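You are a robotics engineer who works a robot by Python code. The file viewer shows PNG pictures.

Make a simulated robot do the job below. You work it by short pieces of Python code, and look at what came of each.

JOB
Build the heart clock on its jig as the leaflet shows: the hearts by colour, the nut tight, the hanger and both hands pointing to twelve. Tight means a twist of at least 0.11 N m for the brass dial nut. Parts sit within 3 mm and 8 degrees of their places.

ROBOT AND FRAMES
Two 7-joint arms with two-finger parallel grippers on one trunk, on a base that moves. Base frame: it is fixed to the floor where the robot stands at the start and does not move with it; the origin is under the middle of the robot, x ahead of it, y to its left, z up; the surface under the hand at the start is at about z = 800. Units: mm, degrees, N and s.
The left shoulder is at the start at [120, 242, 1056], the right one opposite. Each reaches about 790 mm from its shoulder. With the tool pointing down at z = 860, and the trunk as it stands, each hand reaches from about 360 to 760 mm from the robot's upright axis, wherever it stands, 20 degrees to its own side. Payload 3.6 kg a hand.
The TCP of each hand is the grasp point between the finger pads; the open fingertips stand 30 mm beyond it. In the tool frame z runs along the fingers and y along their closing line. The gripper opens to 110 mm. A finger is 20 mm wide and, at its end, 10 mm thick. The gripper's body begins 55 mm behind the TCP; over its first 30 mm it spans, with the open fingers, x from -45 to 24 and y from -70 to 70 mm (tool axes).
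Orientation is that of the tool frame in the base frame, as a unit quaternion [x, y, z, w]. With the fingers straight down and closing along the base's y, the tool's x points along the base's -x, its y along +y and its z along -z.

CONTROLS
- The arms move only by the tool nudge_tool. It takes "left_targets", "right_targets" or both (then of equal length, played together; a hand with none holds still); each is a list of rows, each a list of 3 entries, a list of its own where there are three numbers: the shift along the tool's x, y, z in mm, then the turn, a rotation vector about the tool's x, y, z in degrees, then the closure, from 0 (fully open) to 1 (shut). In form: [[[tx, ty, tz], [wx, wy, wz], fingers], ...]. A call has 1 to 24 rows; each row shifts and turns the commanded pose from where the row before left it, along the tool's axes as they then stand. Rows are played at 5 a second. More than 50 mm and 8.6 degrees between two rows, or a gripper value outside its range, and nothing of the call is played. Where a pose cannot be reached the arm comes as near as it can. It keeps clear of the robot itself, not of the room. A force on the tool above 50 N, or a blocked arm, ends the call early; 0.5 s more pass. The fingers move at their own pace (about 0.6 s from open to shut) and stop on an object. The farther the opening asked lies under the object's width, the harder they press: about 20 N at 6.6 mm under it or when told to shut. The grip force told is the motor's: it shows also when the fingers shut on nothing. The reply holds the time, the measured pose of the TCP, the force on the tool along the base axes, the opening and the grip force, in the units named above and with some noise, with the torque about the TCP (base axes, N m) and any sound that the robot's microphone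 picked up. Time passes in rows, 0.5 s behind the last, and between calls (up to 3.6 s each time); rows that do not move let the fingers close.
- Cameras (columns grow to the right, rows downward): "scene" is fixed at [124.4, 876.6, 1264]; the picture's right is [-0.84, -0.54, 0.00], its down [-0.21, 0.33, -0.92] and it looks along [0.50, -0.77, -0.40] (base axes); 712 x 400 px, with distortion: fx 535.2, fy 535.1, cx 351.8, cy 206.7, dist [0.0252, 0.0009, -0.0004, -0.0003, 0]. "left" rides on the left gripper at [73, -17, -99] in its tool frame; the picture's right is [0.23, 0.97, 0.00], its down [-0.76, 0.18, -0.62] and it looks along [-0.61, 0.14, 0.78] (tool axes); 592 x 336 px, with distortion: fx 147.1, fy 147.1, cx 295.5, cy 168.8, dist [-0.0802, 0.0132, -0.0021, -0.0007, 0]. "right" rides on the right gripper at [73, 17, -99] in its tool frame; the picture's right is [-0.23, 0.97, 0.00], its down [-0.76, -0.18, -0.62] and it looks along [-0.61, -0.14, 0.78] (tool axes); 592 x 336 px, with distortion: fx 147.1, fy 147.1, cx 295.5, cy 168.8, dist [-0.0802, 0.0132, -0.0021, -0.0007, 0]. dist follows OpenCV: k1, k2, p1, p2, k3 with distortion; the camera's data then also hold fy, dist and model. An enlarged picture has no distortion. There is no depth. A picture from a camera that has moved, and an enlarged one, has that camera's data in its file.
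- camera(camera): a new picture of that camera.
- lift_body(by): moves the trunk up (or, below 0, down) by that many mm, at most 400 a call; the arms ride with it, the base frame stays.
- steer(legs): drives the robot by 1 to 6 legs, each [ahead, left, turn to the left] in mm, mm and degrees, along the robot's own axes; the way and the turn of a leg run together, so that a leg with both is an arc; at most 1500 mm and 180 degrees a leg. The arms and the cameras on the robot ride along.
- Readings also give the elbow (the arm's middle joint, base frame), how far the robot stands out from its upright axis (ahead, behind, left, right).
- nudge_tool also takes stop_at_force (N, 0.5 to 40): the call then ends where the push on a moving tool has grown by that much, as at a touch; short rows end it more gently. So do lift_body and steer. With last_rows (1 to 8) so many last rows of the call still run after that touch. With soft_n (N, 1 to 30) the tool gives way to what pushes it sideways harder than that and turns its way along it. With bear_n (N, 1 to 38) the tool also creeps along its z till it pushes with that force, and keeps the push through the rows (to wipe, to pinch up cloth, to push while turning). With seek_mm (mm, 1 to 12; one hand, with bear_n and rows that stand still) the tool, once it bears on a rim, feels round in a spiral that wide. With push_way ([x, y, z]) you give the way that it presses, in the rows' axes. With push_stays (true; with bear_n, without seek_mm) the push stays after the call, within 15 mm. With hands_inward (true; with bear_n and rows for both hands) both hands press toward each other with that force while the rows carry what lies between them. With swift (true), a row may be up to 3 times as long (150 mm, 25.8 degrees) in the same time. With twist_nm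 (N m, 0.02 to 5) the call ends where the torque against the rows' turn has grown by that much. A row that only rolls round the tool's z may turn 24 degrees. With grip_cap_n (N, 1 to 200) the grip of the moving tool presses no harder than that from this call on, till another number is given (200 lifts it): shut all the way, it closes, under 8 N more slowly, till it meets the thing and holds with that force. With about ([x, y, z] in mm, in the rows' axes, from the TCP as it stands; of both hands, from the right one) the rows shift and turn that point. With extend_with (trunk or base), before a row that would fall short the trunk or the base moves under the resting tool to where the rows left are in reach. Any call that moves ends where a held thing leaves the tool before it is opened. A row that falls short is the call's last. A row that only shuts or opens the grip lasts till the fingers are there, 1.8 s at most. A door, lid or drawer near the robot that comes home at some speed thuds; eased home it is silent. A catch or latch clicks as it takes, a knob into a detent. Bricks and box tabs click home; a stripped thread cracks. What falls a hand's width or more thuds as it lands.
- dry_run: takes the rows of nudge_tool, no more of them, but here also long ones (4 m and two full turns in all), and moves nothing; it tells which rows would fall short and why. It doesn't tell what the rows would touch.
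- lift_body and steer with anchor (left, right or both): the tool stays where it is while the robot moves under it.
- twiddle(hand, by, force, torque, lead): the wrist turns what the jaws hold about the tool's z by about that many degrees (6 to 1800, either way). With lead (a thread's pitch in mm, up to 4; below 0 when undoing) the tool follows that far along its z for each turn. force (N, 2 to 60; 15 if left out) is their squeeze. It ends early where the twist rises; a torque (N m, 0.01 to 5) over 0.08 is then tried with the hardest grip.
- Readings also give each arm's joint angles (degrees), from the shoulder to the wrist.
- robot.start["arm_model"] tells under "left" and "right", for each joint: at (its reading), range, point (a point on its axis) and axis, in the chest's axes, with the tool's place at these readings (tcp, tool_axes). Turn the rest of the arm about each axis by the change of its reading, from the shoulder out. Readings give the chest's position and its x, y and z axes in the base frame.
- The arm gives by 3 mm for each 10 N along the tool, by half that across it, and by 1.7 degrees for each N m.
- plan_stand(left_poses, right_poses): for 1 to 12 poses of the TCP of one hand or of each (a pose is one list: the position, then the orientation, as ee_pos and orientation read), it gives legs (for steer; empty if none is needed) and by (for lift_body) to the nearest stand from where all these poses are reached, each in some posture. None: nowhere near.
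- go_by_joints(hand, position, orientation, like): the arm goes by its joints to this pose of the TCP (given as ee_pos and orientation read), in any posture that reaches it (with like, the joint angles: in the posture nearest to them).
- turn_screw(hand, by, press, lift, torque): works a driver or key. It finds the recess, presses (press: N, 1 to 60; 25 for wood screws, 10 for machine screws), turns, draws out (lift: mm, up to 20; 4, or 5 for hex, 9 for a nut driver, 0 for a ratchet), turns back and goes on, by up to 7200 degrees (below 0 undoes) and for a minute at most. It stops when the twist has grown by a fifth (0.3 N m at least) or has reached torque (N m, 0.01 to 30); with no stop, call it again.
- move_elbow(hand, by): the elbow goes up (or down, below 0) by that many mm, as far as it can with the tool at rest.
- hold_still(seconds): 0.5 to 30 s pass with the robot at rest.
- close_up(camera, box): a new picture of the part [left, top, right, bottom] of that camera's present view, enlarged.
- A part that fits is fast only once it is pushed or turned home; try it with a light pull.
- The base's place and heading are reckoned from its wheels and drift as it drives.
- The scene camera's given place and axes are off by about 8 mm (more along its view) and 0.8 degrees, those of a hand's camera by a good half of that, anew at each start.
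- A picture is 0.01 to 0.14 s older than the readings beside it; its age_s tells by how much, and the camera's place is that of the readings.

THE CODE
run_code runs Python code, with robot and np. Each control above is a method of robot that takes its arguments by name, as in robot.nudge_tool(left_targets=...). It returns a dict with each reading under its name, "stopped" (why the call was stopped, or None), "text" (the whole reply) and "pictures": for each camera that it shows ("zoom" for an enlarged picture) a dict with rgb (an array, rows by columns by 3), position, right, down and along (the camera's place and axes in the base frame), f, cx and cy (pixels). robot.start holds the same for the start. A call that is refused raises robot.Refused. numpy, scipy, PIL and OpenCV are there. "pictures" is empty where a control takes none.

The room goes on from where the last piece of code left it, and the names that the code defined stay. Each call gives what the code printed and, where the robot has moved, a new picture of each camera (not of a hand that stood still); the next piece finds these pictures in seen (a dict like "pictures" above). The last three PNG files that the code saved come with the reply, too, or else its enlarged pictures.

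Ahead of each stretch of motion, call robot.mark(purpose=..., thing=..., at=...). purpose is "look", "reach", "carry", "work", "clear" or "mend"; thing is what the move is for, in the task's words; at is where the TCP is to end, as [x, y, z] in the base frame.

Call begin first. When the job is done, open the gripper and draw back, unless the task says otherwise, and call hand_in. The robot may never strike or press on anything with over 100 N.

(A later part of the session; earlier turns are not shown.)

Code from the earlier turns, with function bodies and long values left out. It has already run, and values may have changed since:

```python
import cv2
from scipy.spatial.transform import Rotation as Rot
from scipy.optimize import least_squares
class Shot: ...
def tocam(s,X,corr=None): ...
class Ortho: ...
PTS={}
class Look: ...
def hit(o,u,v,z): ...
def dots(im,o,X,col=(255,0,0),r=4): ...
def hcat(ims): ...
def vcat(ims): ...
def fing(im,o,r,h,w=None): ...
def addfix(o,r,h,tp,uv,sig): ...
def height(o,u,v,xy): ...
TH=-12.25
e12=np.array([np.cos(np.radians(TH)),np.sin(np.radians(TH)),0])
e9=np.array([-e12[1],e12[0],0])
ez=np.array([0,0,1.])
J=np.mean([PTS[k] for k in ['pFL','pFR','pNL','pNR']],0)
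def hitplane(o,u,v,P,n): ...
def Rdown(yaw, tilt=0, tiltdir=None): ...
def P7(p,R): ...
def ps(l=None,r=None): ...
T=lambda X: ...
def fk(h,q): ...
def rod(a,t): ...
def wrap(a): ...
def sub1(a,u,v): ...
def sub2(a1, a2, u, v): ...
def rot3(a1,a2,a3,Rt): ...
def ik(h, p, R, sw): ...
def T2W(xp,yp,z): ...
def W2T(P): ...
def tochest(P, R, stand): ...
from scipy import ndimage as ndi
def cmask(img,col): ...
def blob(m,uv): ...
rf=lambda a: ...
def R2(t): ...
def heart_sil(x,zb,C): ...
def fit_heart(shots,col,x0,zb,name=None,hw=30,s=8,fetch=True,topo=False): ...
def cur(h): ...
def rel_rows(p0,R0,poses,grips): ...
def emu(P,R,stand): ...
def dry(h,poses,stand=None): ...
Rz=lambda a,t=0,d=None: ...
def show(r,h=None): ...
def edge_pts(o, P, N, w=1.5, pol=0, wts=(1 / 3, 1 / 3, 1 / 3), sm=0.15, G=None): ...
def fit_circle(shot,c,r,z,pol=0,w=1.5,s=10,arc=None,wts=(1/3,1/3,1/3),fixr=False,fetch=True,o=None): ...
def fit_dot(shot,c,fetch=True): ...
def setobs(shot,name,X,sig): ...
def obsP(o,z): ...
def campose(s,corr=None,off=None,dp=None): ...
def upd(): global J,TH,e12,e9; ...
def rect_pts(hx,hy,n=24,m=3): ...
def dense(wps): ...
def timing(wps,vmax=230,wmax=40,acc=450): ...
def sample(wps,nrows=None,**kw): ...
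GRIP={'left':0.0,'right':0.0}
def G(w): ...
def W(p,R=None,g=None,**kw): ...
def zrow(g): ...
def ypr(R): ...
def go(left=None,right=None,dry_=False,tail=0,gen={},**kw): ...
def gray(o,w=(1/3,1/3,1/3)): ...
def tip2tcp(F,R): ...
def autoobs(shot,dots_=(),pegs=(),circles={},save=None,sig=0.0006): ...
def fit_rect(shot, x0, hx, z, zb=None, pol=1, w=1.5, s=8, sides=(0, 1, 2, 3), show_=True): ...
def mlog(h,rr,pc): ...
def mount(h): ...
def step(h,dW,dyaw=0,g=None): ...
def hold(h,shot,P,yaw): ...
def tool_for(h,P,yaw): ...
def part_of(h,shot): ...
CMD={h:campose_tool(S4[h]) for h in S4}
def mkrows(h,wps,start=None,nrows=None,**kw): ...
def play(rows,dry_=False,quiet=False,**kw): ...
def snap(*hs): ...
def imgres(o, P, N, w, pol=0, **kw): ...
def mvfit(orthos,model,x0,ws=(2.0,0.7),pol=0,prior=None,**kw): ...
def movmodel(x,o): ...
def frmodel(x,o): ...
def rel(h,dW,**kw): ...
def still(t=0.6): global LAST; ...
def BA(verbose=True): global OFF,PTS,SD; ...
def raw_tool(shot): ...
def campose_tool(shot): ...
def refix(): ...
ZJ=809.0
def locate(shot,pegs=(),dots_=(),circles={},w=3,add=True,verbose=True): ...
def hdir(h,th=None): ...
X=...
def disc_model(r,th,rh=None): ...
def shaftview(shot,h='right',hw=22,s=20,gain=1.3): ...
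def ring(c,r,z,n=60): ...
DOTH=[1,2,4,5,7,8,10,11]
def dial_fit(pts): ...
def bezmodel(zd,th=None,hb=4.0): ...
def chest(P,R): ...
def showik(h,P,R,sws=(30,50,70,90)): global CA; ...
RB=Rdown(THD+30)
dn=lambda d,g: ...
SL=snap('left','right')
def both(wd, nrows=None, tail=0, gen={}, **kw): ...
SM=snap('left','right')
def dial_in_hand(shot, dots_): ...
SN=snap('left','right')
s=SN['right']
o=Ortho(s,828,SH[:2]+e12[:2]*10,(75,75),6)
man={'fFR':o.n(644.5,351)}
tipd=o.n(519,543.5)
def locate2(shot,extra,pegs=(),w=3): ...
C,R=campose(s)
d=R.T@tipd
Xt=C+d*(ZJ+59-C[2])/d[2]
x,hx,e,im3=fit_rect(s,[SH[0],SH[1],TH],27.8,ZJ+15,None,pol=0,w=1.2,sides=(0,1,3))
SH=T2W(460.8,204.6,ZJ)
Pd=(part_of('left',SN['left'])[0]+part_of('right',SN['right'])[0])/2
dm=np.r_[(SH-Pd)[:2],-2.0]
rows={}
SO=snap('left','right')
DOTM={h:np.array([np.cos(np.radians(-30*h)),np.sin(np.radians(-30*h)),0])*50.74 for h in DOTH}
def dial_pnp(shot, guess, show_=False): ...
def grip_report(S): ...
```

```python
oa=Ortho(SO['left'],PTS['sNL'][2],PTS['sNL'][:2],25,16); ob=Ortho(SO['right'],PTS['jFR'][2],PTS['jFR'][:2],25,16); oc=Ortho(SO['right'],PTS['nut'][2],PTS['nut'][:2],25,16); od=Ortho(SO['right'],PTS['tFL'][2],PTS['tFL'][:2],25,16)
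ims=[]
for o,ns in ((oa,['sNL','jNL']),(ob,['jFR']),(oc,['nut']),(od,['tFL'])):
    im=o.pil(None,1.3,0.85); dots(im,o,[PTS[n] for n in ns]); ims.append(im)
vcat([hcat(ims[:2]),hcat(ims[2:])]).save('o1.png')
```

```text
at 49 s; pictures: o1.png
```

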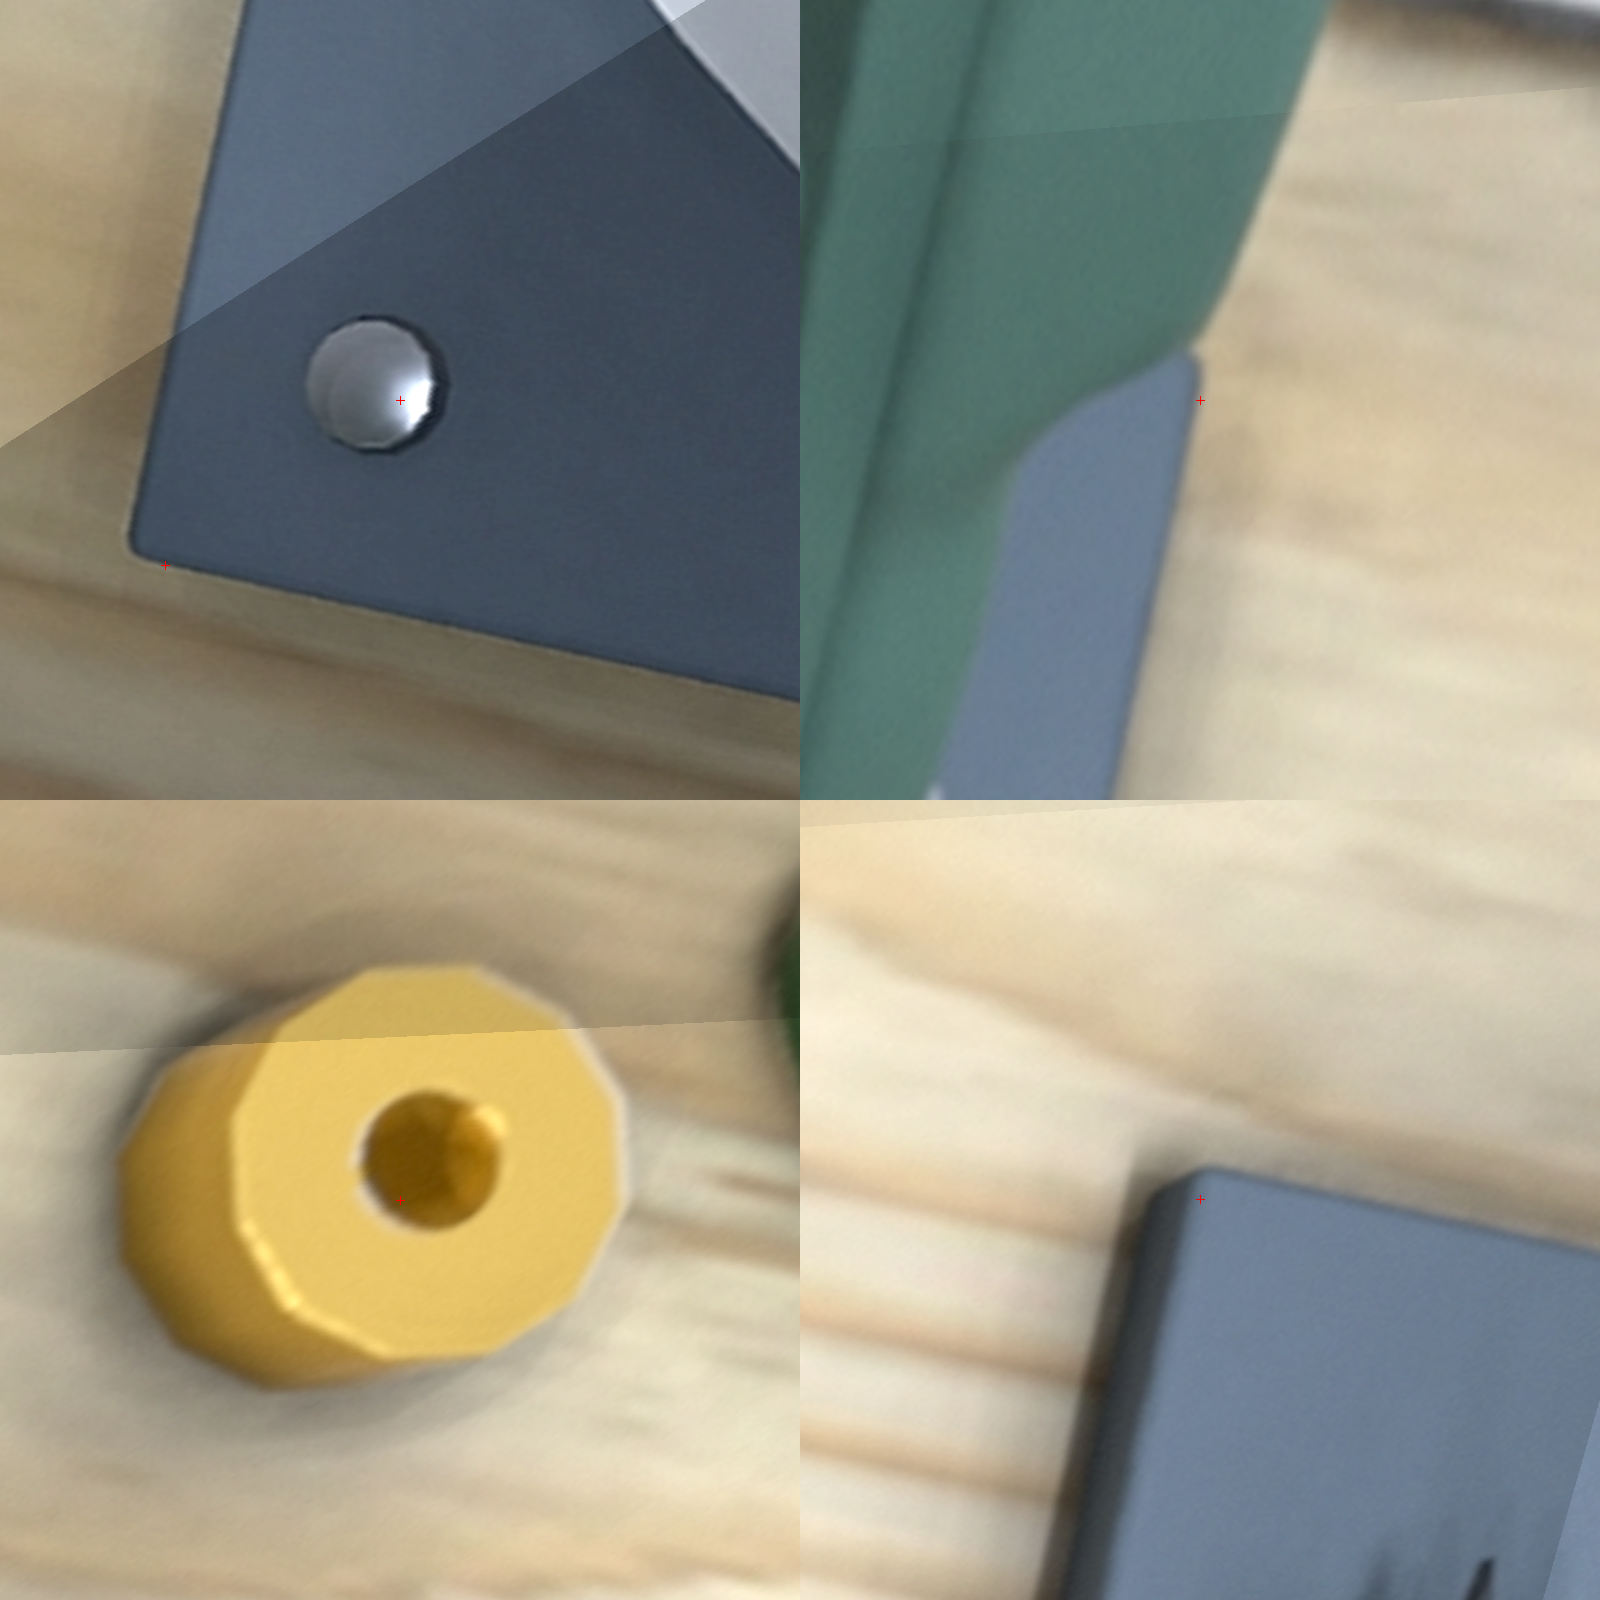

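```python
def dial_dots(shot,guess):
    P0,Q0=guess; o=Ortho(shot,P0[2],P0[:2],66,6); g=cv2.GaussianBlur(o.img.astype(float).mean(2),(0,0),1.0); bg=ndi.median_filter(g[::3,::3],21); bg=cv2.resize(bg,g.shape[::-1])
    m=g<bg*0.62; l,n=ndi.label(m); B=[]
    for k,sl in enumerate(ndi.find_objects(l)):
        a=(l[sl]==k+1); ar=a.sum()/36; hh,ww=a.shape
        if 5.3<ar<10.5 and max(hh,ww)/6<4.0: yy,xx=np.nonzero(a); B.append((xx.mean()+sl[1].start,yy.mean()+sl[0].start))
    if not B: return []
    Bw=np.array([o.P(*b) for b in B]); obs=[]
    for h,Xm in DOTM.items():
        X=P0+Q0@Xm; dd=np.linalg.norm(Bw[:,:2]-X[:2],axis=1); k=dd.argmin()
        if dd[k]<7: obs.append((h,o.n(*B[k])))
    return obs
def joint(S,guess,static):
    dd={h:dial_dots(S[h],guess) for h in S}; P0,Q0=guess; hs=list(S)
    def res(x):
        Q=Rot.from_rotvec(x[3:6],degrees=True).as_matrix()@Q0; r=[]
        for i,h in enumerate(hs):
            dp=x[6+6*i:12+6*i]; C,R=campose(S[h],dp=dp); r.append(dp/np.array([.8]*3+[.1]*3))
            for k,d in dd[h]: q=R@(P0+x[:3]+Q@DOTM[k]-C); r.append((q/np.linalg.norm(q)-d)/0.0006)
            for X,d,sg in static.get(h,[]): q=R@(X-C); r.append((q/np.linalg.norm(q)-d)/sg)
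        return np.concatenate(r)
    f=least_squares(res,np.zeros(6+6*len(hs)),loss='soft_l1',f_scale=2)
    for i,h in enumerate(hs): S[h].dp=f.x[6+6*i:12+6*i]
    Q=Rot.from_rotvec(f.x[3:6],degrees=True).as_matrix()@Q0; P=P0+f.x[:3]; sd=np.sqrt(np.diag(np.linalg.inv(f.jac.T@f.jac)))
    print({h:len(dd[h]) for h in dd},'maxres',np.abs(f.fun).max().round(1),'dial',W2T(P),'+-',sd[:3],'off',W2T(P-SH),'yaw',round(np.degrees(np.arctan2(Q[1,0],Q[0,0]))-TH,2),'slope x,y (T)',np.degrees([Q[2,0],Q[2,1]]),[S[h].dp for h in hs])
    return P,Q
st={'left':[(PTS['sNL'],oa.n(376,384),0.002),(PTS['jNL'],oa.n(131,553),0.0025)],'right':[(PTS['jFR'],ob.n(400,358),0.003),(PTS['nut'],oc.n(428,361),0.003),(PTS['tFL'],od.n(396,368),0.003)]}
Pd,Qd=joint(SO,(T2W(462.5,204,882.5),rod(ez,np.radians(TH+1.4))),st)
```

```text
{'left': 8, 'right': 8} maxres 2.6 dial [461.75 203.21 882.05] +- [0.3  0.32 0.5 ] off [ 0.95 -1.39 73.05] yaw 1.36 slope x,y (T) [ 0.57 -0.79] [array([-0.72, -0.7 , -0.59,  0.12, -0.01, -0.03]), array([-0.18, -2.04,  0.06, -0.  , -0.02, -0.01])]
at 49 s; pictures: none, as the robot has not moved
```

```python
def dial_move(P,Q,Pt,yaw):
    Qt=rod(ez,np.radians(yaw)); return {h:(Pt+Qt@(86*hdir(hr,0)))-(P+Q@(86*hdir(hr,0))) for h,hr in (('left',8),('right',2))}
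dm=dial_move(Pd,Qd,SH+ez*56.5,TH+0.5); print({h:W2T(v) for h,v in dm.items()})
rows={h:mkrows(h,[W(CMD[h][0]+dm[h]+ez*11,r=2),W(CMD[h][0]+dm[h],v=25)],nrows=5)[0]+[zrow(1)] for h in dm}
r=play(rows,stop_at_force=5)
SP=snap('left','right')
Pd,Qd=joint(SP,(SH+ez*56.5,rod(ez,np.radians(TH+0.5))),{})
ims=[]
for h in SP:
    o=Ortho(SP[h],Pd[2],Pd[:2],9,45); im=o.pil(None,1.2); dots(im,o,ring(Pd,4.5,Pd[2]),(0,255,0),1); dots(im,o,[SH+ez*59,SH+ez*53]); ims.append(im)
hcat(ims).save('o1.png')
```

```text
{'left': array([  0.14,   2.06, -15.09]), 'right': array([ -2.05,   0.72, -18.01])}
[6 rows] t=50.5 stopped=None {"left joints allow a turn about the tool's z of": [360.0, -50.0], "right joints allow a turn about the tool's z of": [360.0, -10.0]}
   left T [419.58 277.85 898.3 ] ypr [30.06 -0.1   0.13] F [-1.4, -2.7, -2.1] M [-0.04, 0.07, -0.11] w 34.0 gf 20.1 q [136, 6, -104, 124, 132, -79, 162]
   right T [507.06 130.53 897.3 ] ypr [30.28  0.15  0.21] F [1.3, 3.8, 0.1] M [0.17, 0.03, -0.07] w 33.5 gf 19.6 q [125, 46, -102, 129, -110, 100, -159]
snap left T [418.35 277.86 898.22] [30.12 -0.05  0.16] minus cmd [-0.96 -1.1  -0.57] [ 0.04 -0.17 -0.31] age 0.127
snap right T [507.95 129.78 898.88] [30.29  0.17  0.12] minus cmd [ 2.46 -0.44  2.07] [ 0.4   0.06 -0.15] age 0.126
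{'left': 8, 'right': 8} maxres 1.0 dial [460.82 205.11 865.8 ] +- [0.64 0.67 0.62] off [ 0.02  0.51 56.8 ] yaw 0.19 slope x,y (T) [2.61 1.39] [array([-0.79,  0.45, -0.37,  0.03, -0.03, -0.03]), array([ 0.63, -0.74,  0.17, -0.01,  0.03,  0.01])]
at 51 s; pictures: scene, right, left, o1.png
```

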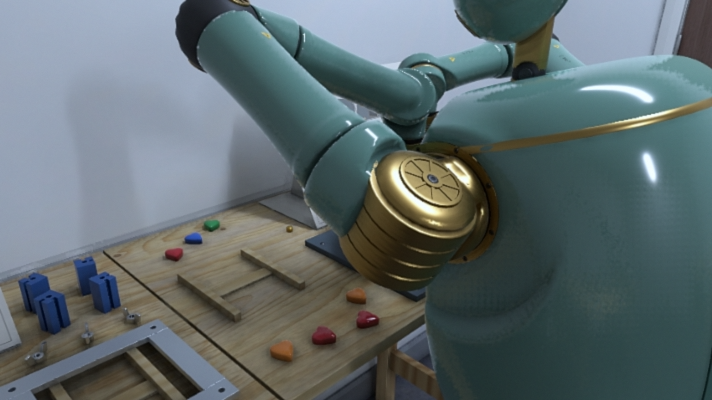

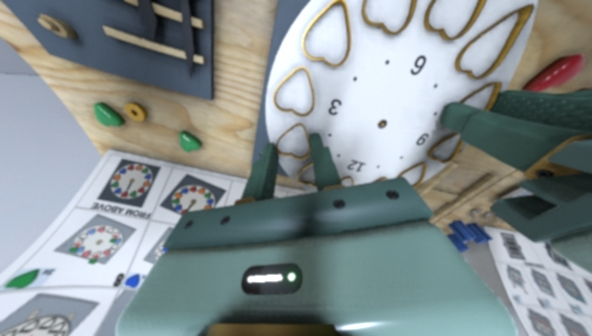

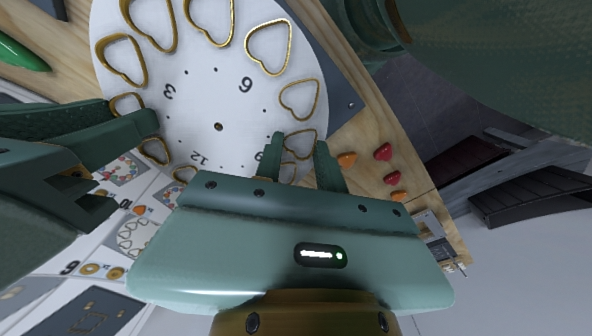

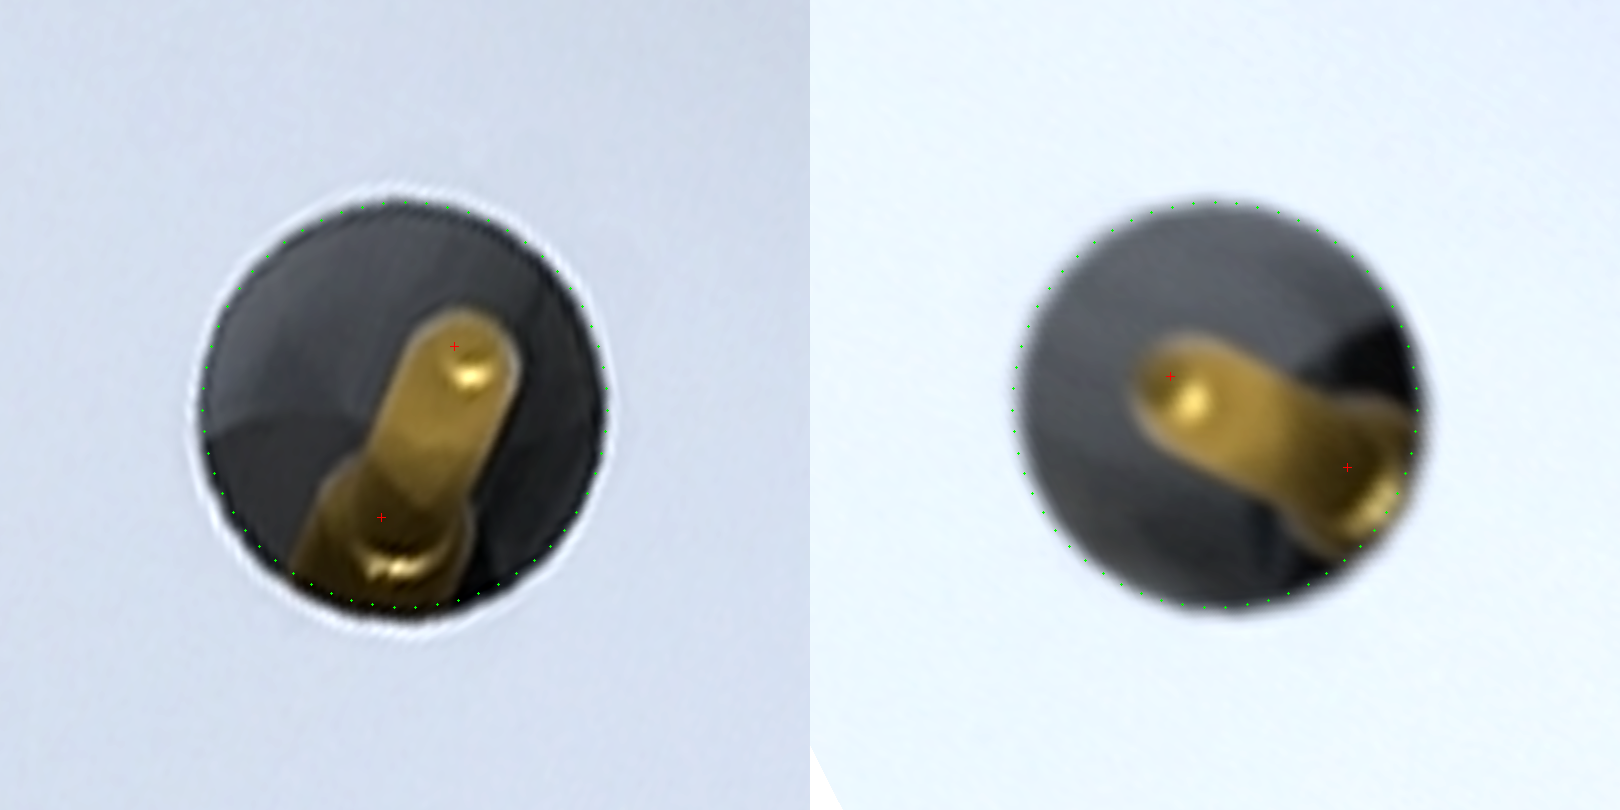

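```python
d=-e12*0.3-e9*0.7
ex={'left':-RB[:,1]*0.45,'right':RB[:,1]*0.45}
rows={h:[step(h,d+ex[h]-ez*1),step(h,-ez*3),step(h,-ez*3),step(h,-ez*2),step(h,-ez*2)]+[step(h,-ez*3.6)]*5 for h in ex}
r=play(rows,stop_at_force=5)
SQ=snap('left','right')
zz=(cur('left')[0][2]+cur('right')[0][2])/2-32.3
Pd,Qd=joint(SQ,(np.r_[SH[:2],zz],rod(ez,np.radians(TH+0.5))),{})
ims=[]
for h in SQ:
    o=Ortho(SQ[h],Pd[2],Pd[:2],20,20); im=o.pil(None,1.2); dots(im,o,ring(Pd,4.5,Pd[2]),(0,255,0),1); dots(im,o,[SH+ez*59,SH+ez*53]); ims.append(im)
hcat(ims).save('o1.png')
```

```text
[10 rows] t=53.3 stopped=stopped in row 10 (right hand): the force on the tool changed by as much as was asked; the commanded pose now lies on the row's line, as far along as the tool got {"left joints allow a turn about the tool's z of": [20.0, -60.0], "right joints allow a turn about the tool's z of": [360.0, -20.0], 'stopped in row 10 (right hand)': "the force on the tool changed by as much as was asked; the commanded pose now lies on the row's line, as far along as the tool got"}
   left T [419.16 278.37 871.6 ] ypr [30.17 -0.13 -0.1 ] F [1.6, -3.0, 1.7] M [0.07, 0.03, -0.01] w 34.1 gf 19.5 q [133, 5, -106, 124, 126, -76, 163]
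   right T [506.1 129.3 870.8] ypr [30.4 -0.   0. ] F [-1.2, 2.5, -0.6] M [-0.09, -0.04, -0.01] w 33.5 gf 20.3 q [122, 46, -104, 130, -114, 97, -157]
snap left T [418.73 277.49 871.37] [30.1  -0.09 -0.09] minus cmd [-0.42 -0.88 -0.23] [ 0.02 -0.04 -0.07] age 0.116
snap right T [507.44 128.36 871.82] [30.42  0.04  0.06] minus cmd [ 1.34 -0.94  1.02] [ 0.07 -0.02  0.02] age 0.115
{'left': 8, 'right': 8} maxres 1.4 dial [460.7  204.1  839.14] +- [0.68 0.72 0.63] off [-0.1  -0.5  30.14] yaw -0.35 slope x,y (T) [ 0.08 -0.02] [array([-1.15,  0.59, -0.18,  0.01, -0.02, -0.06]), array([ 0.77, -1.01, -0.06,  0.01,  0.01,  0.03])]
at 53 s; pictures: scene, right, left, o1.png
```

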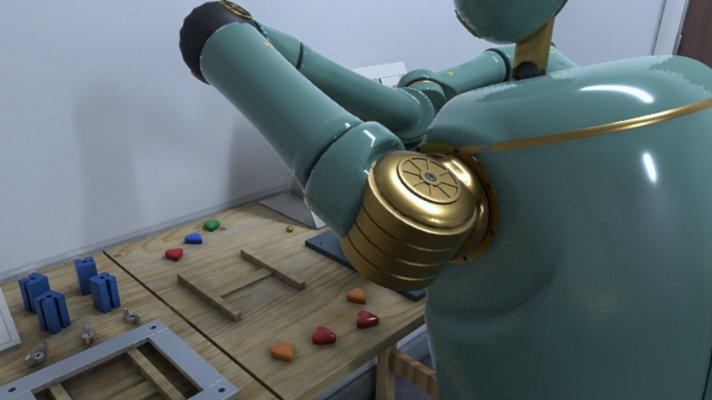

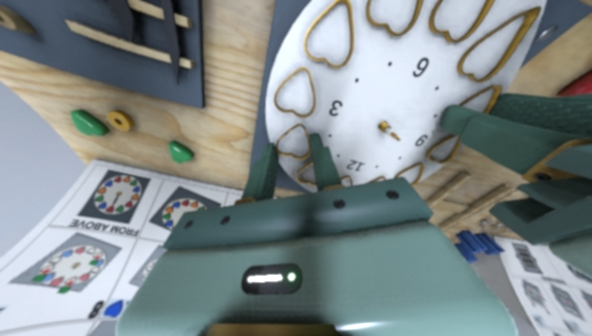

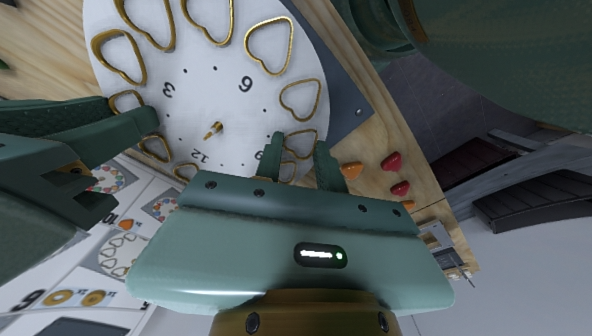

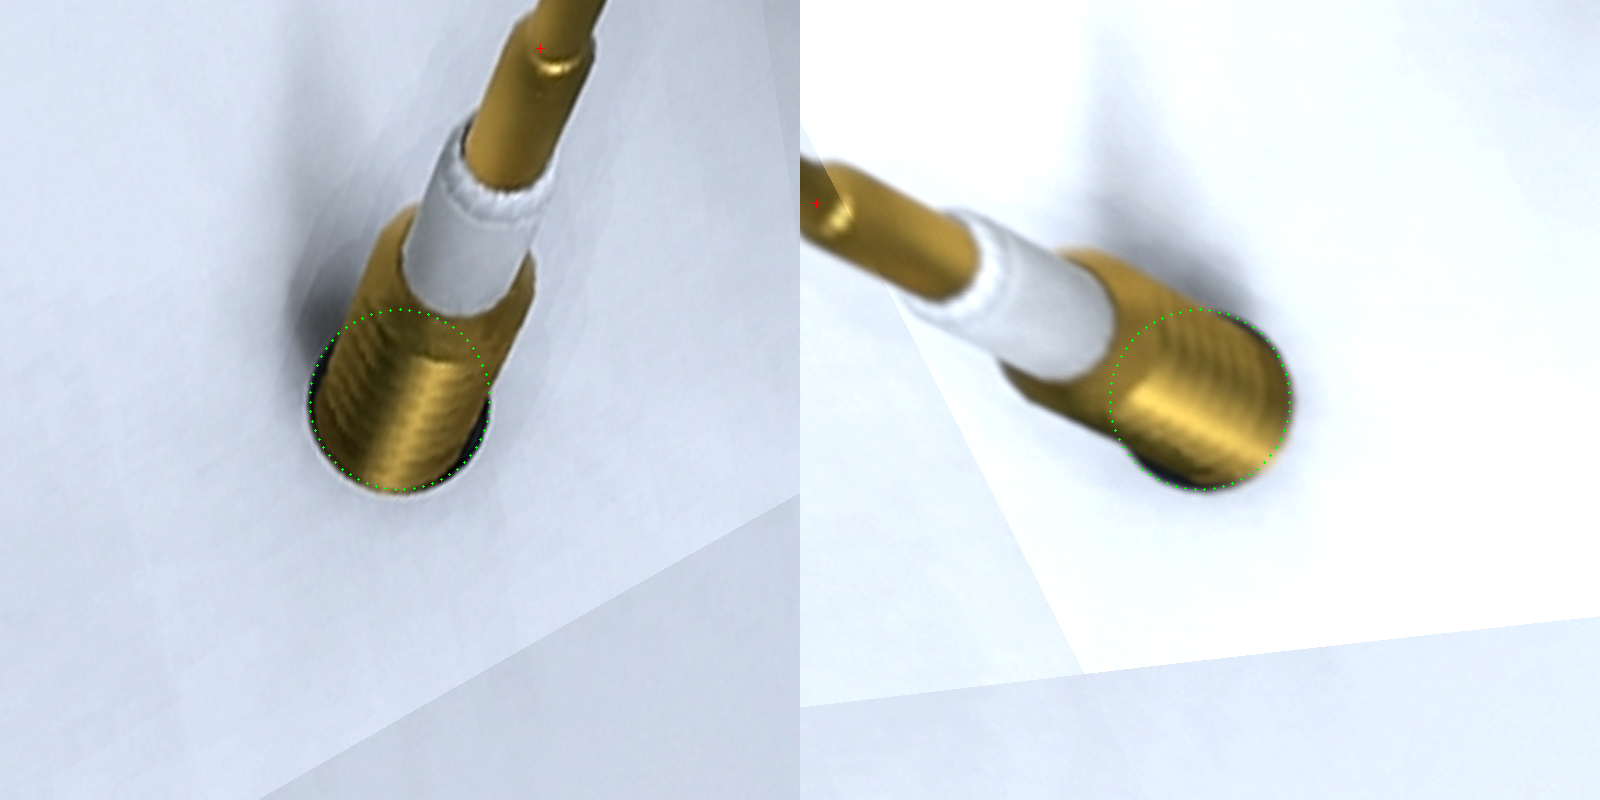

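```python
TIP={'right':31.8,'left':31.8}
for h in SQ: CMD[h]=campose_tool(SQ[h])
RW=Rz(-40); FW=PTS['bw'].copy(); FW[2]=812.7
pW=FW+ez*TIP['right']
pl0=CMD['left'][0]; pr0=CMD['right'][0]
GRIP['left']=GRIP['right']=G(44)
wl=[W(pl0+ez*32,r=20),W(T2W(545,415,915),Rz(-15),G(42))]
wr=[W(pr0+ez*32,r=20),W(T2W(505,10,900),Rz(-12),G(40),r=70),W(pW+ez*22,RW,G(33))]
rows={'left':[zrow(G(44))]+mkrows('left',wl)[0],'right':[zrow(G(44))]+mkrows('right',wr)[0]+[zrow(G(33))]}
x=play(rows,dry_=True)
if 'every row' in x['text']:
    robot.mark(purpose='reach',thing='brass washer',at=wr[-1]['p'].tolist())
    r=play(rows)
    SR=snap('left','right')
    CMD['right']=locate(SR['right'],circles=dict(bw=(11,-1)))
    hcat([Ortho(SR['right'],815.2,FW[:2],(50,50),8).pil(10,1.1,0.85),Look(SR['left'],SH+ez*35,130,800).pil(1.2)]).save('o1.png')
```

```text
15 rows: every row is in reach
[15 rows] t=56.7 stopped=None {"left joints allow a turn about the tool's z of": [310.0, -120.0], "right joints allow a turn about the tool's z of": [330.0, -30.0]}
   left T [543.17 416.26 915.2 ] ypr [-14.6    0.17   0.28] F [0.2, -0.2, -0.5] M [0.0, -0.03, 0.0] w 43.0 gf 0.1 q [125, 36, -99, 118, 135, -102, 97]
   right T [ 425.76 -112.9   869.3 ] ypr [-39.47   0.25  -0.26] F [-0.4, -0.7, 0.3] M [0.01, -0.02, -0.01] w 33.2 gf 0.1 q [126, 102, -104, 138, -129, 118, -143]
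snap left T [541.17 417.43 915.08] [-14.59   0.11   0.2 ] minus cmd [-3.83  2.43  0.08] [ 0.13 -0.19  0.41] age 0.128
snap right T [ 427.73 -112.69  869.32] [-39.55   0.27  -0.3 ] minus cmd [ 0.66 -0.81  2.82] [-0.4   0.07  0.45] age 0.127
locate right ['bw'] dp [ 0.25 -1.3  -0.21  0.06  0.01  0.  ] res 0.3 T [ 427.2  -111.53  868.58] [-39.55   0.21  -0.27] minus cmd [0.12 0.36 2.08]
at 57 s; pictures: scene, right, left, o1.png
```

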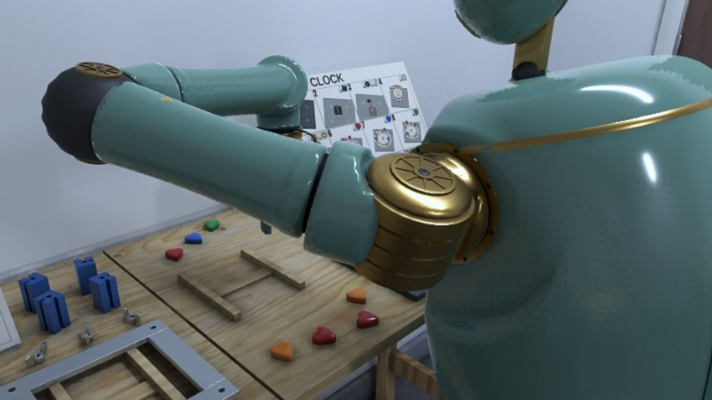

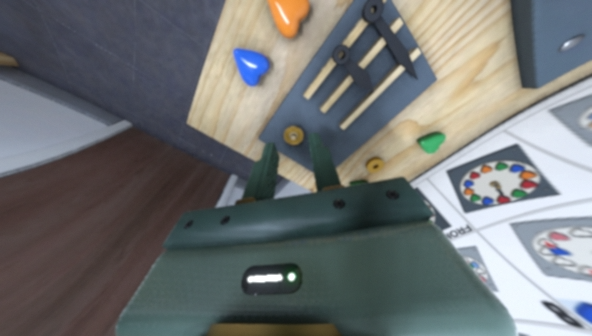

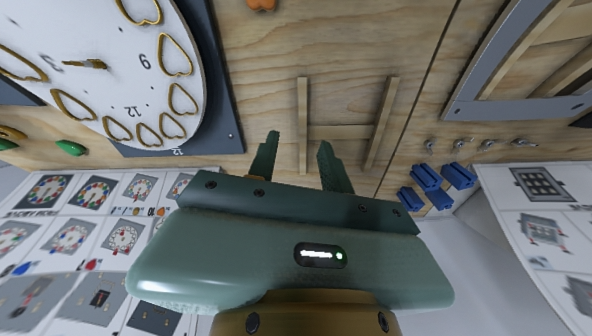

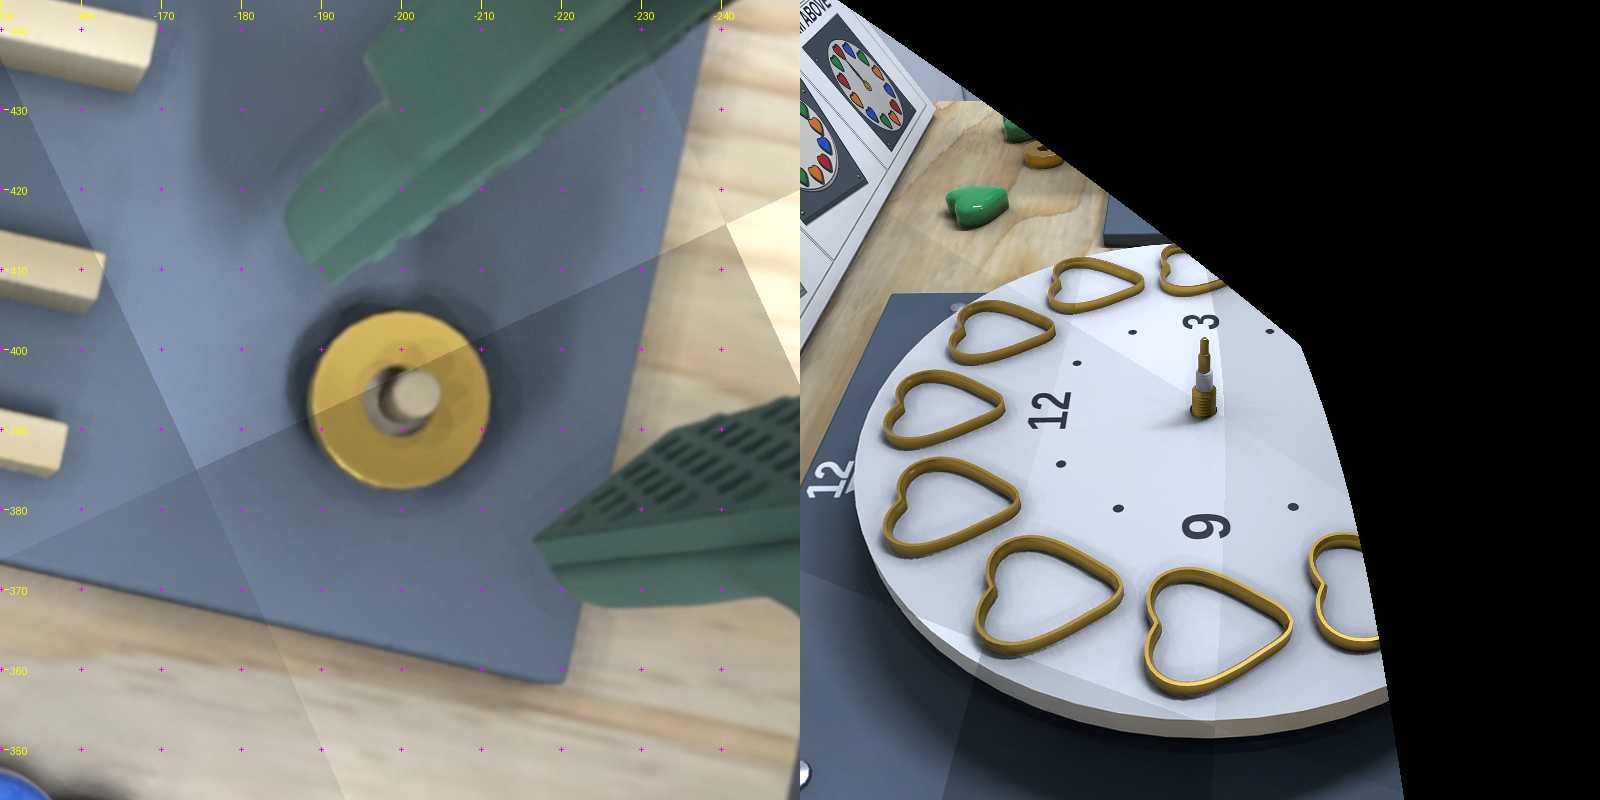

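```python
pW=FW+ez*(TIP['right']-0.4)
robot.mark(purpose='reach',thing='brass washer',at=pW.tolist())
rows,_=mkrows('right',[W(pW+ez*10,RW,G(30),r=8),W(pW,RW,G(28),v=40)])
r=play({'right':rows+[zrow(G(28)),zrow(1)]})
SS=snap('right')
ims=[Ortho(SS['right'],815.2,FW[:2],20,20).pil(None,1.1)]
for n in ('hh','mh','nut'):
    o=Ortho(SS['right'],PTS[n][2],PTS[n][:2],16,12.5); im=o.pil(None,1.4,0.8); dots(im,o,PTS[n]); ims.append(im)
hcat([ims[0],vcat(ims[1:3]),ims[3]]).save('o1.png')
```

```text
[6 rows] t=58.4 stopped=None {"right joints allow a turn about the tool's z of": [330.0, -30.0]}
   right T [ 427.95 -111.2   842.4 ] ypr [-40.34   0.21   0.1 ] F [-0.3, -0.5, 0.0] M [-0.04, -0.01, -0.02] w 20.7 gf 20.2 q [124, 102, -108, 138, -130, 112, -139]
snap right T [ 427.83 -110.09  841.59] [-40.37   0.11   0.14] minus cmd [ 0.76  1.79 -2.51] [ 0.   -0.18 -0.37] age 0.138
at 58 s; pictures: scene, right, o1.png
```

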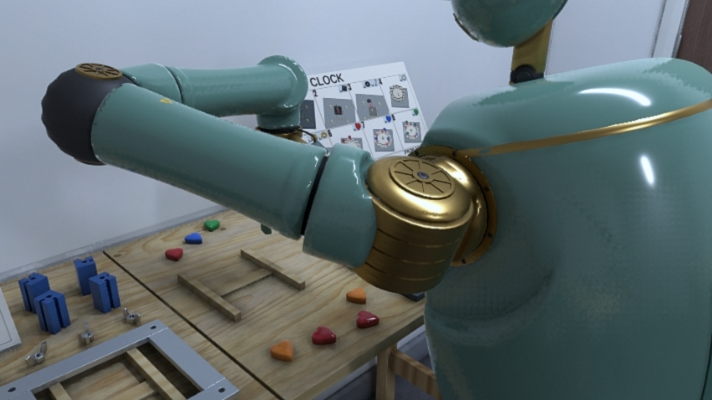

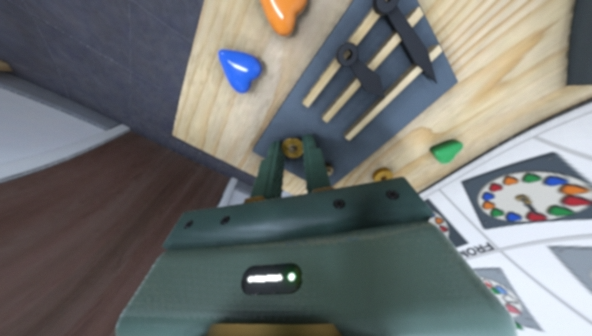

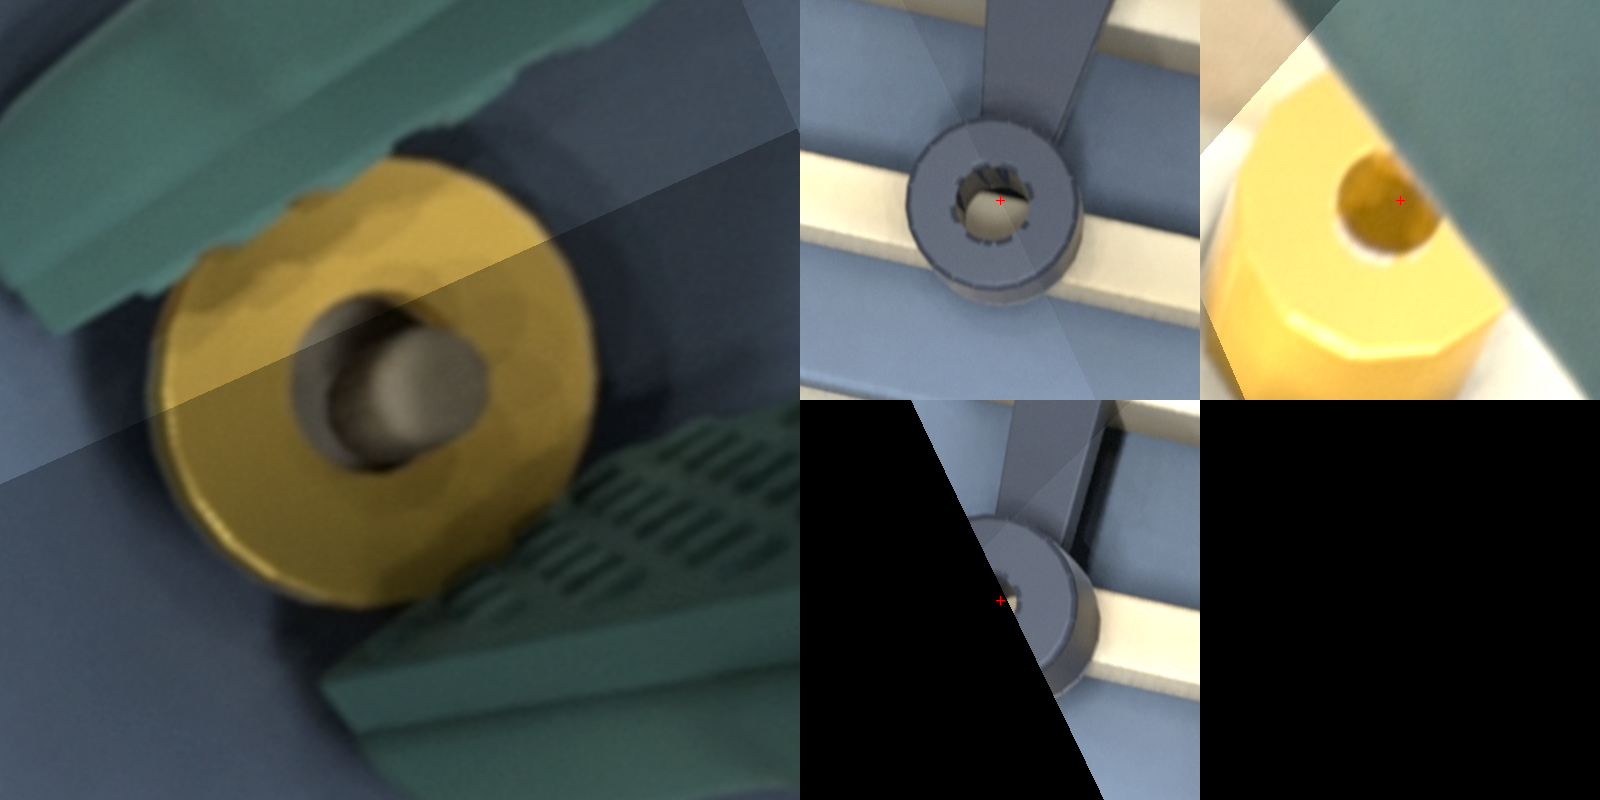

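```python
o=Ortho(SS['right'],815.2,FW[:2],20,20); Xw=hit(o,379,381,815.0); hold('right',SS['right'],Xw,TH-40)
CMD['right']=campose_tool(SS['right']); p0=CMD['right'][0]
pW,RW2=tool_for('right',SH+ez*(59+1.5+4),TH-25)
wr=[W(p0+ez*45,r=28),W(T2W(515,50,915),Rz(-33),r=90),W(pW-e12*1.5+e9*0.5,RW2)]
robot.mark(purpose='carry',thing='brass washer',at=pW.tolist())
r=go(None,wr,tail=2)
SU=snap('left','right')
ZD=838.1
def dial_now(S,guess_yaw=None):
    # registers the shots on the mounted dial (world pose DP,DQ)
    for h in S:
        dd=dial_dots(S[h],(DP,DQ))
        def res(dp):
            C,R=campose(S[h],dp=dp); r=[dp/np.array([.8]*3+[.1]*3)]
            for k,d in dd: q=R@(DP+DQ@DOTM[k]-C); r.append((q/np.linalg.norm(q)-d)/0.0006)
            return np.concatenate(r)
        f=least_squares(res,np.zeros(6),loss='soft_l1',f_scale=2); S[h].dp=f.x; p,R=campose_tool(S[h])
        print('on dial',h,[k for k,_ in dd],'dp',f.x,'res',np.abs(f.fun[6:]).max().round(1) if dd else None,'T',W2T(p),ypr(R),'minus cmd',W2T(p-CMD[h][0]))
oa=Ortho(SU['left'],PTS['sFL'][2],PTS['sFL'][:2]+e12[:2]*8,25,14); ob=Ortho(SU['right'],PTS['sNL'][2],PTS['sNL'][:2],20,14); oc=Ortho(SU['right'],PTS['sNR'][2],PTS['sNR'][:2],20,14)
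ims=[]
for o,ns in ((oa,['sFL','jFL']),(ob,['sNL','jNL']),(oc,['sNR','jNR'])):
    im=o.pil(None,1.3,0.85); dots(im,o,[PTS[n] for n in ns]); ims.append(im)
hcat(ims).save('o1.png')
hcat([Look(SU['left'],SH+ez*50,30,800).pil(1.2),Look(SU['right'],SH+ez*55,30,800).pil(1.2)]).save('o2.png')
```

```text
held right [-0.39 -0.56 26.59]
[14 rows] t=61.3 stopped=None {"right joints allow a turn about the tool's z of": [290.0, -90.0]}
   right T [456.39 204.28 901.6 ] ypr [-25.22  -0.     0.  ] F [-0.2, -0.5, -0.7] M [-0.01, -0.03, 0.0] w 20.7 gf 20.3 q [117, 31, -92, 133, -114, 105, -86]
snap left T [541.31 417.49 914.99] [-14.59   0.11   0.21] minus cmd [-3.69  2.49 -0.01] [ 0.14 -0.19  0.41] age 0.135
snap right T [457.53 205.02 901.78] [-25.39   0.08   0.03] minus cmd [-1.58 -0.71  1.69] [-0.07  0.09 -0.02] age 0.134
at 61 s; pictures: scene, right, o1.png, o2.png
```

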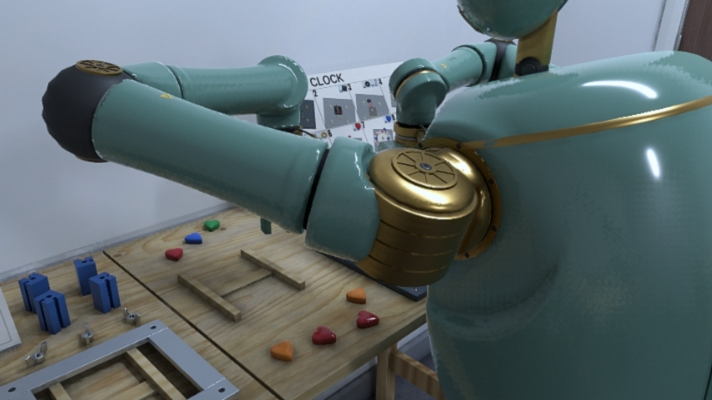

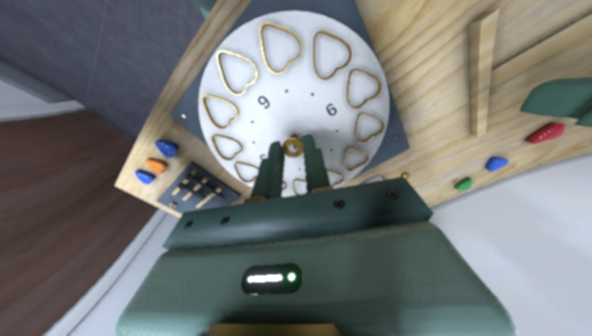

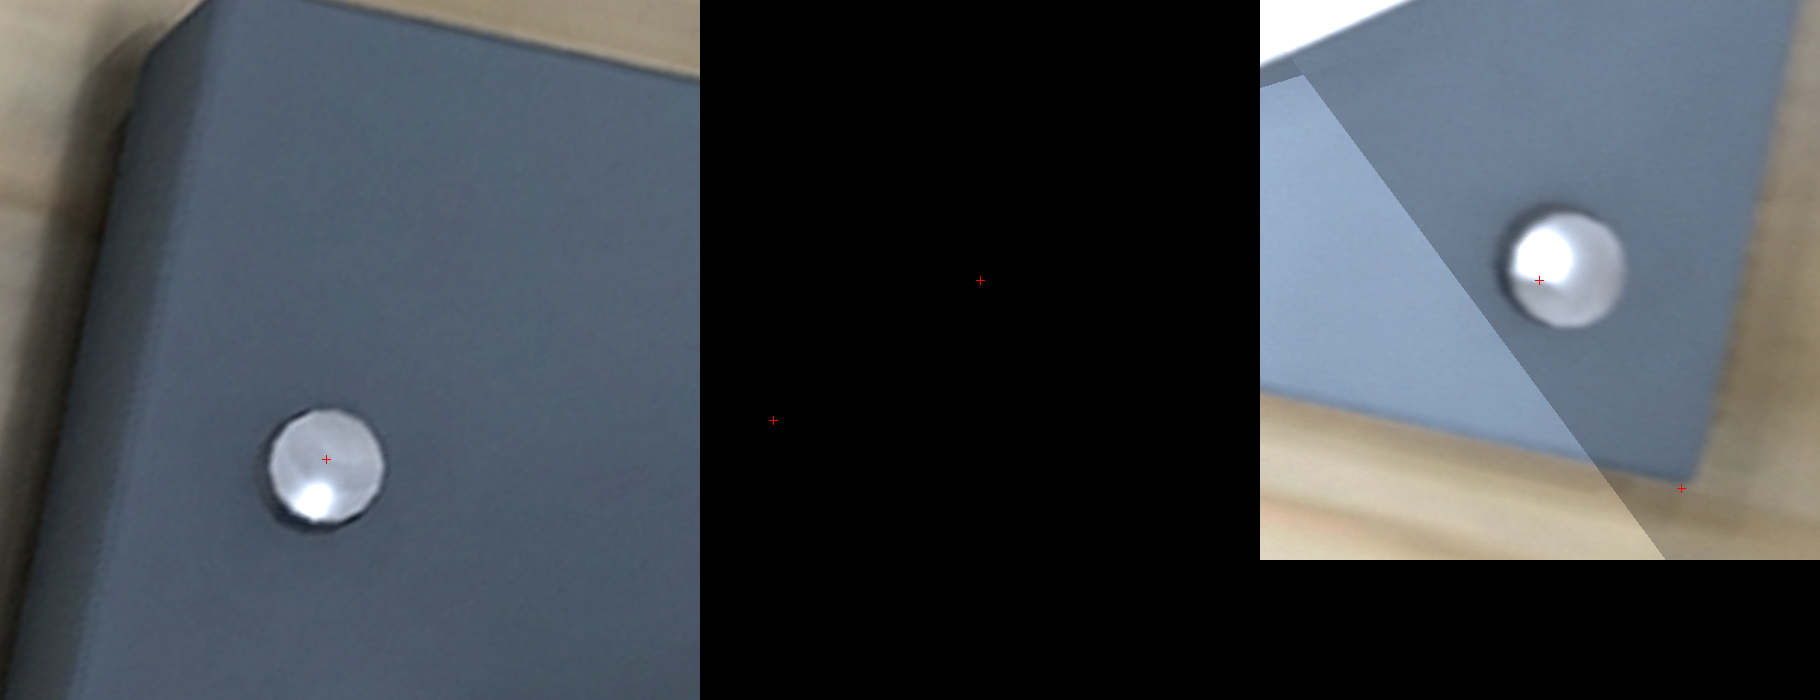

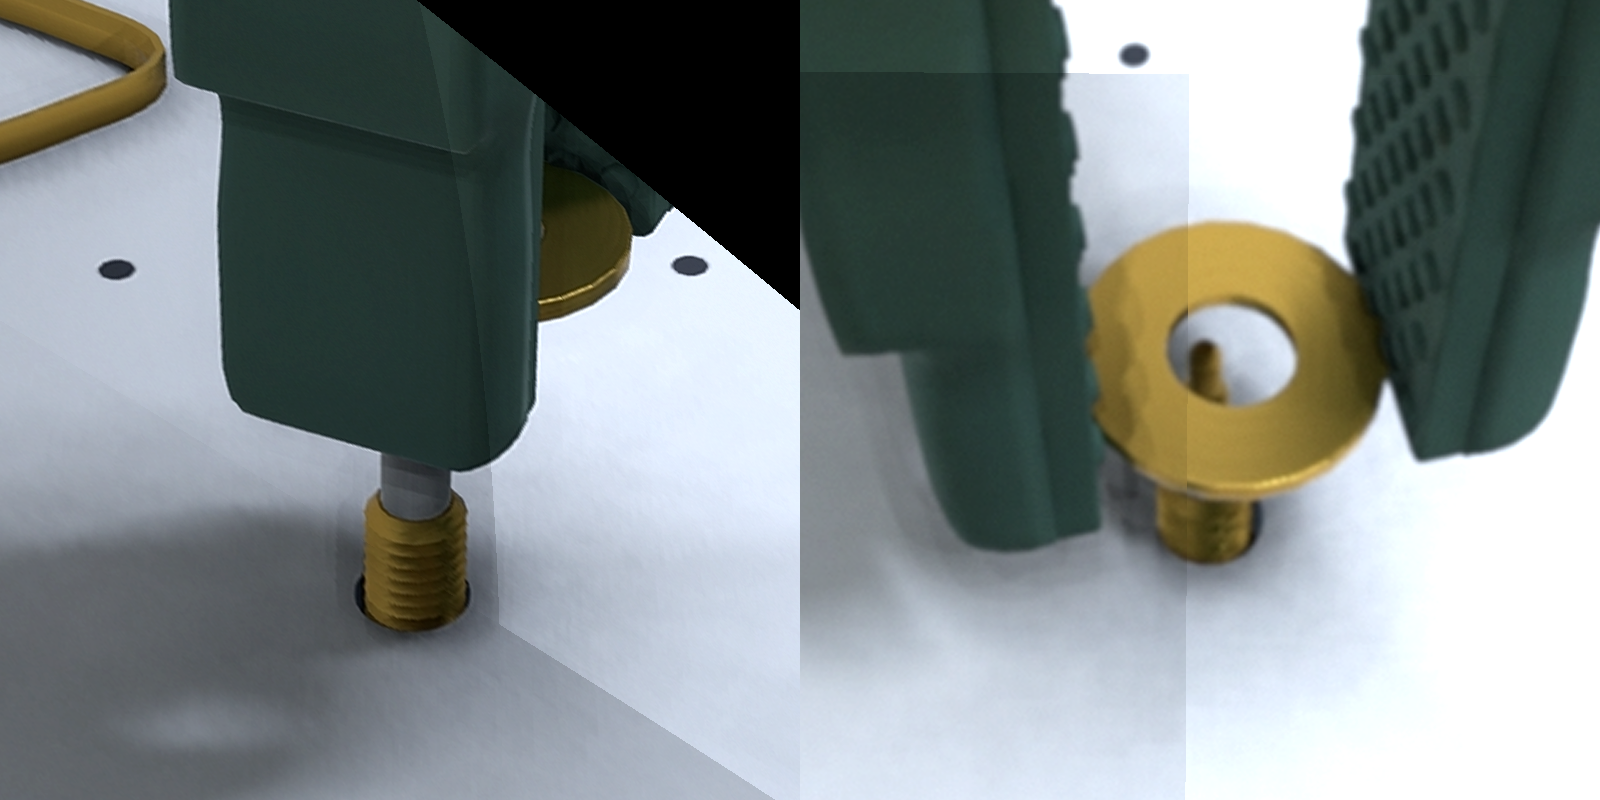

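```python
st={'left':[(PTS['sFL'],oa.n(326,466),0.002)],'right':[(PTS['sNR'],oc.n(306,268),0.002),(PTS['jNR'],oc.n(437,482),0.003)]}
Pd,Qd=joint(SU,(np.r_[SH[:2],838.3],rod(ez,np.radians(TH))),st)
DYAW=np.degrees(np.arctan2(Qd[1,0],Qd[0,0])); DP=np.r_[Pd[:2],838.1]; DQ=rod(ez,np.radians(DYAW)); print(W2T(Pd))
dial_now(SU)
La=Look(SU['left'],SH+ez*50,30,800); Lb=Look(SU['right'],SH+ez*55,30,800)
ims=[]
for s in (SU['left'],SU['right']):
    L=Look(s,SH+ez*(42 if s.cam=='left' else 50),16,800); im=L.pil(1.3); dots(im,L,[SH+ez*z for z in (29,39,46,53,59)],r=20); dots(im,L,ring(DP,4.6,DP[2]),(0,255,0),1); ims.append(im)
    if s.cam=='left': La=L
    else: Lb=L
P_=part_of('right',SU['right'])[0]; dots(ims[1],Lb,ring(P_,4.5,P_[2]),(0,255,255),1); print(W2T(P_),W2T(P_-SH))
hcat(ims).save('o1.png')
```

```text
{'left': 6, 'right': 7} maxres 1.9 dial [460.82 203.28 838.88] +- [0.33 0.45 0.56] off [ 0.02 -1.32 29.88] yaw -0.34 slope x,y (T) [ 0.01 -0.05] [array([-0.23,  0.45,  0.82, -0.01,  0.02, -0.01]), array([-0.24, -1.5 , -0.56,  0.03,  0.03, -0.03])]
[460.82 203.28 838.88]
on dial left [1, 2, 4, 8, 10, 11] dp [-0.29  0.12  1.27 -0.01  0.05  0.02] res 0.6 T [542.2  417.32 914.09] [-14.57   0.1    0.26] minus cmd [-2.8   2.32 -0.91]
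on dial right [1, 4, 5, 7, 8, 10, 11] dp [-0.21 -1.95  0.04  0.04  0.02 -0.02] res 0.5 T [456.2  205.87 900.48] [-25.36   0.04   0.04] minus cmd [-2.91  0.14  0.39]
[456.34 205.21 873.89] [-4.46  0.61 64.89]
at 61 s; pictures: o1.png
```

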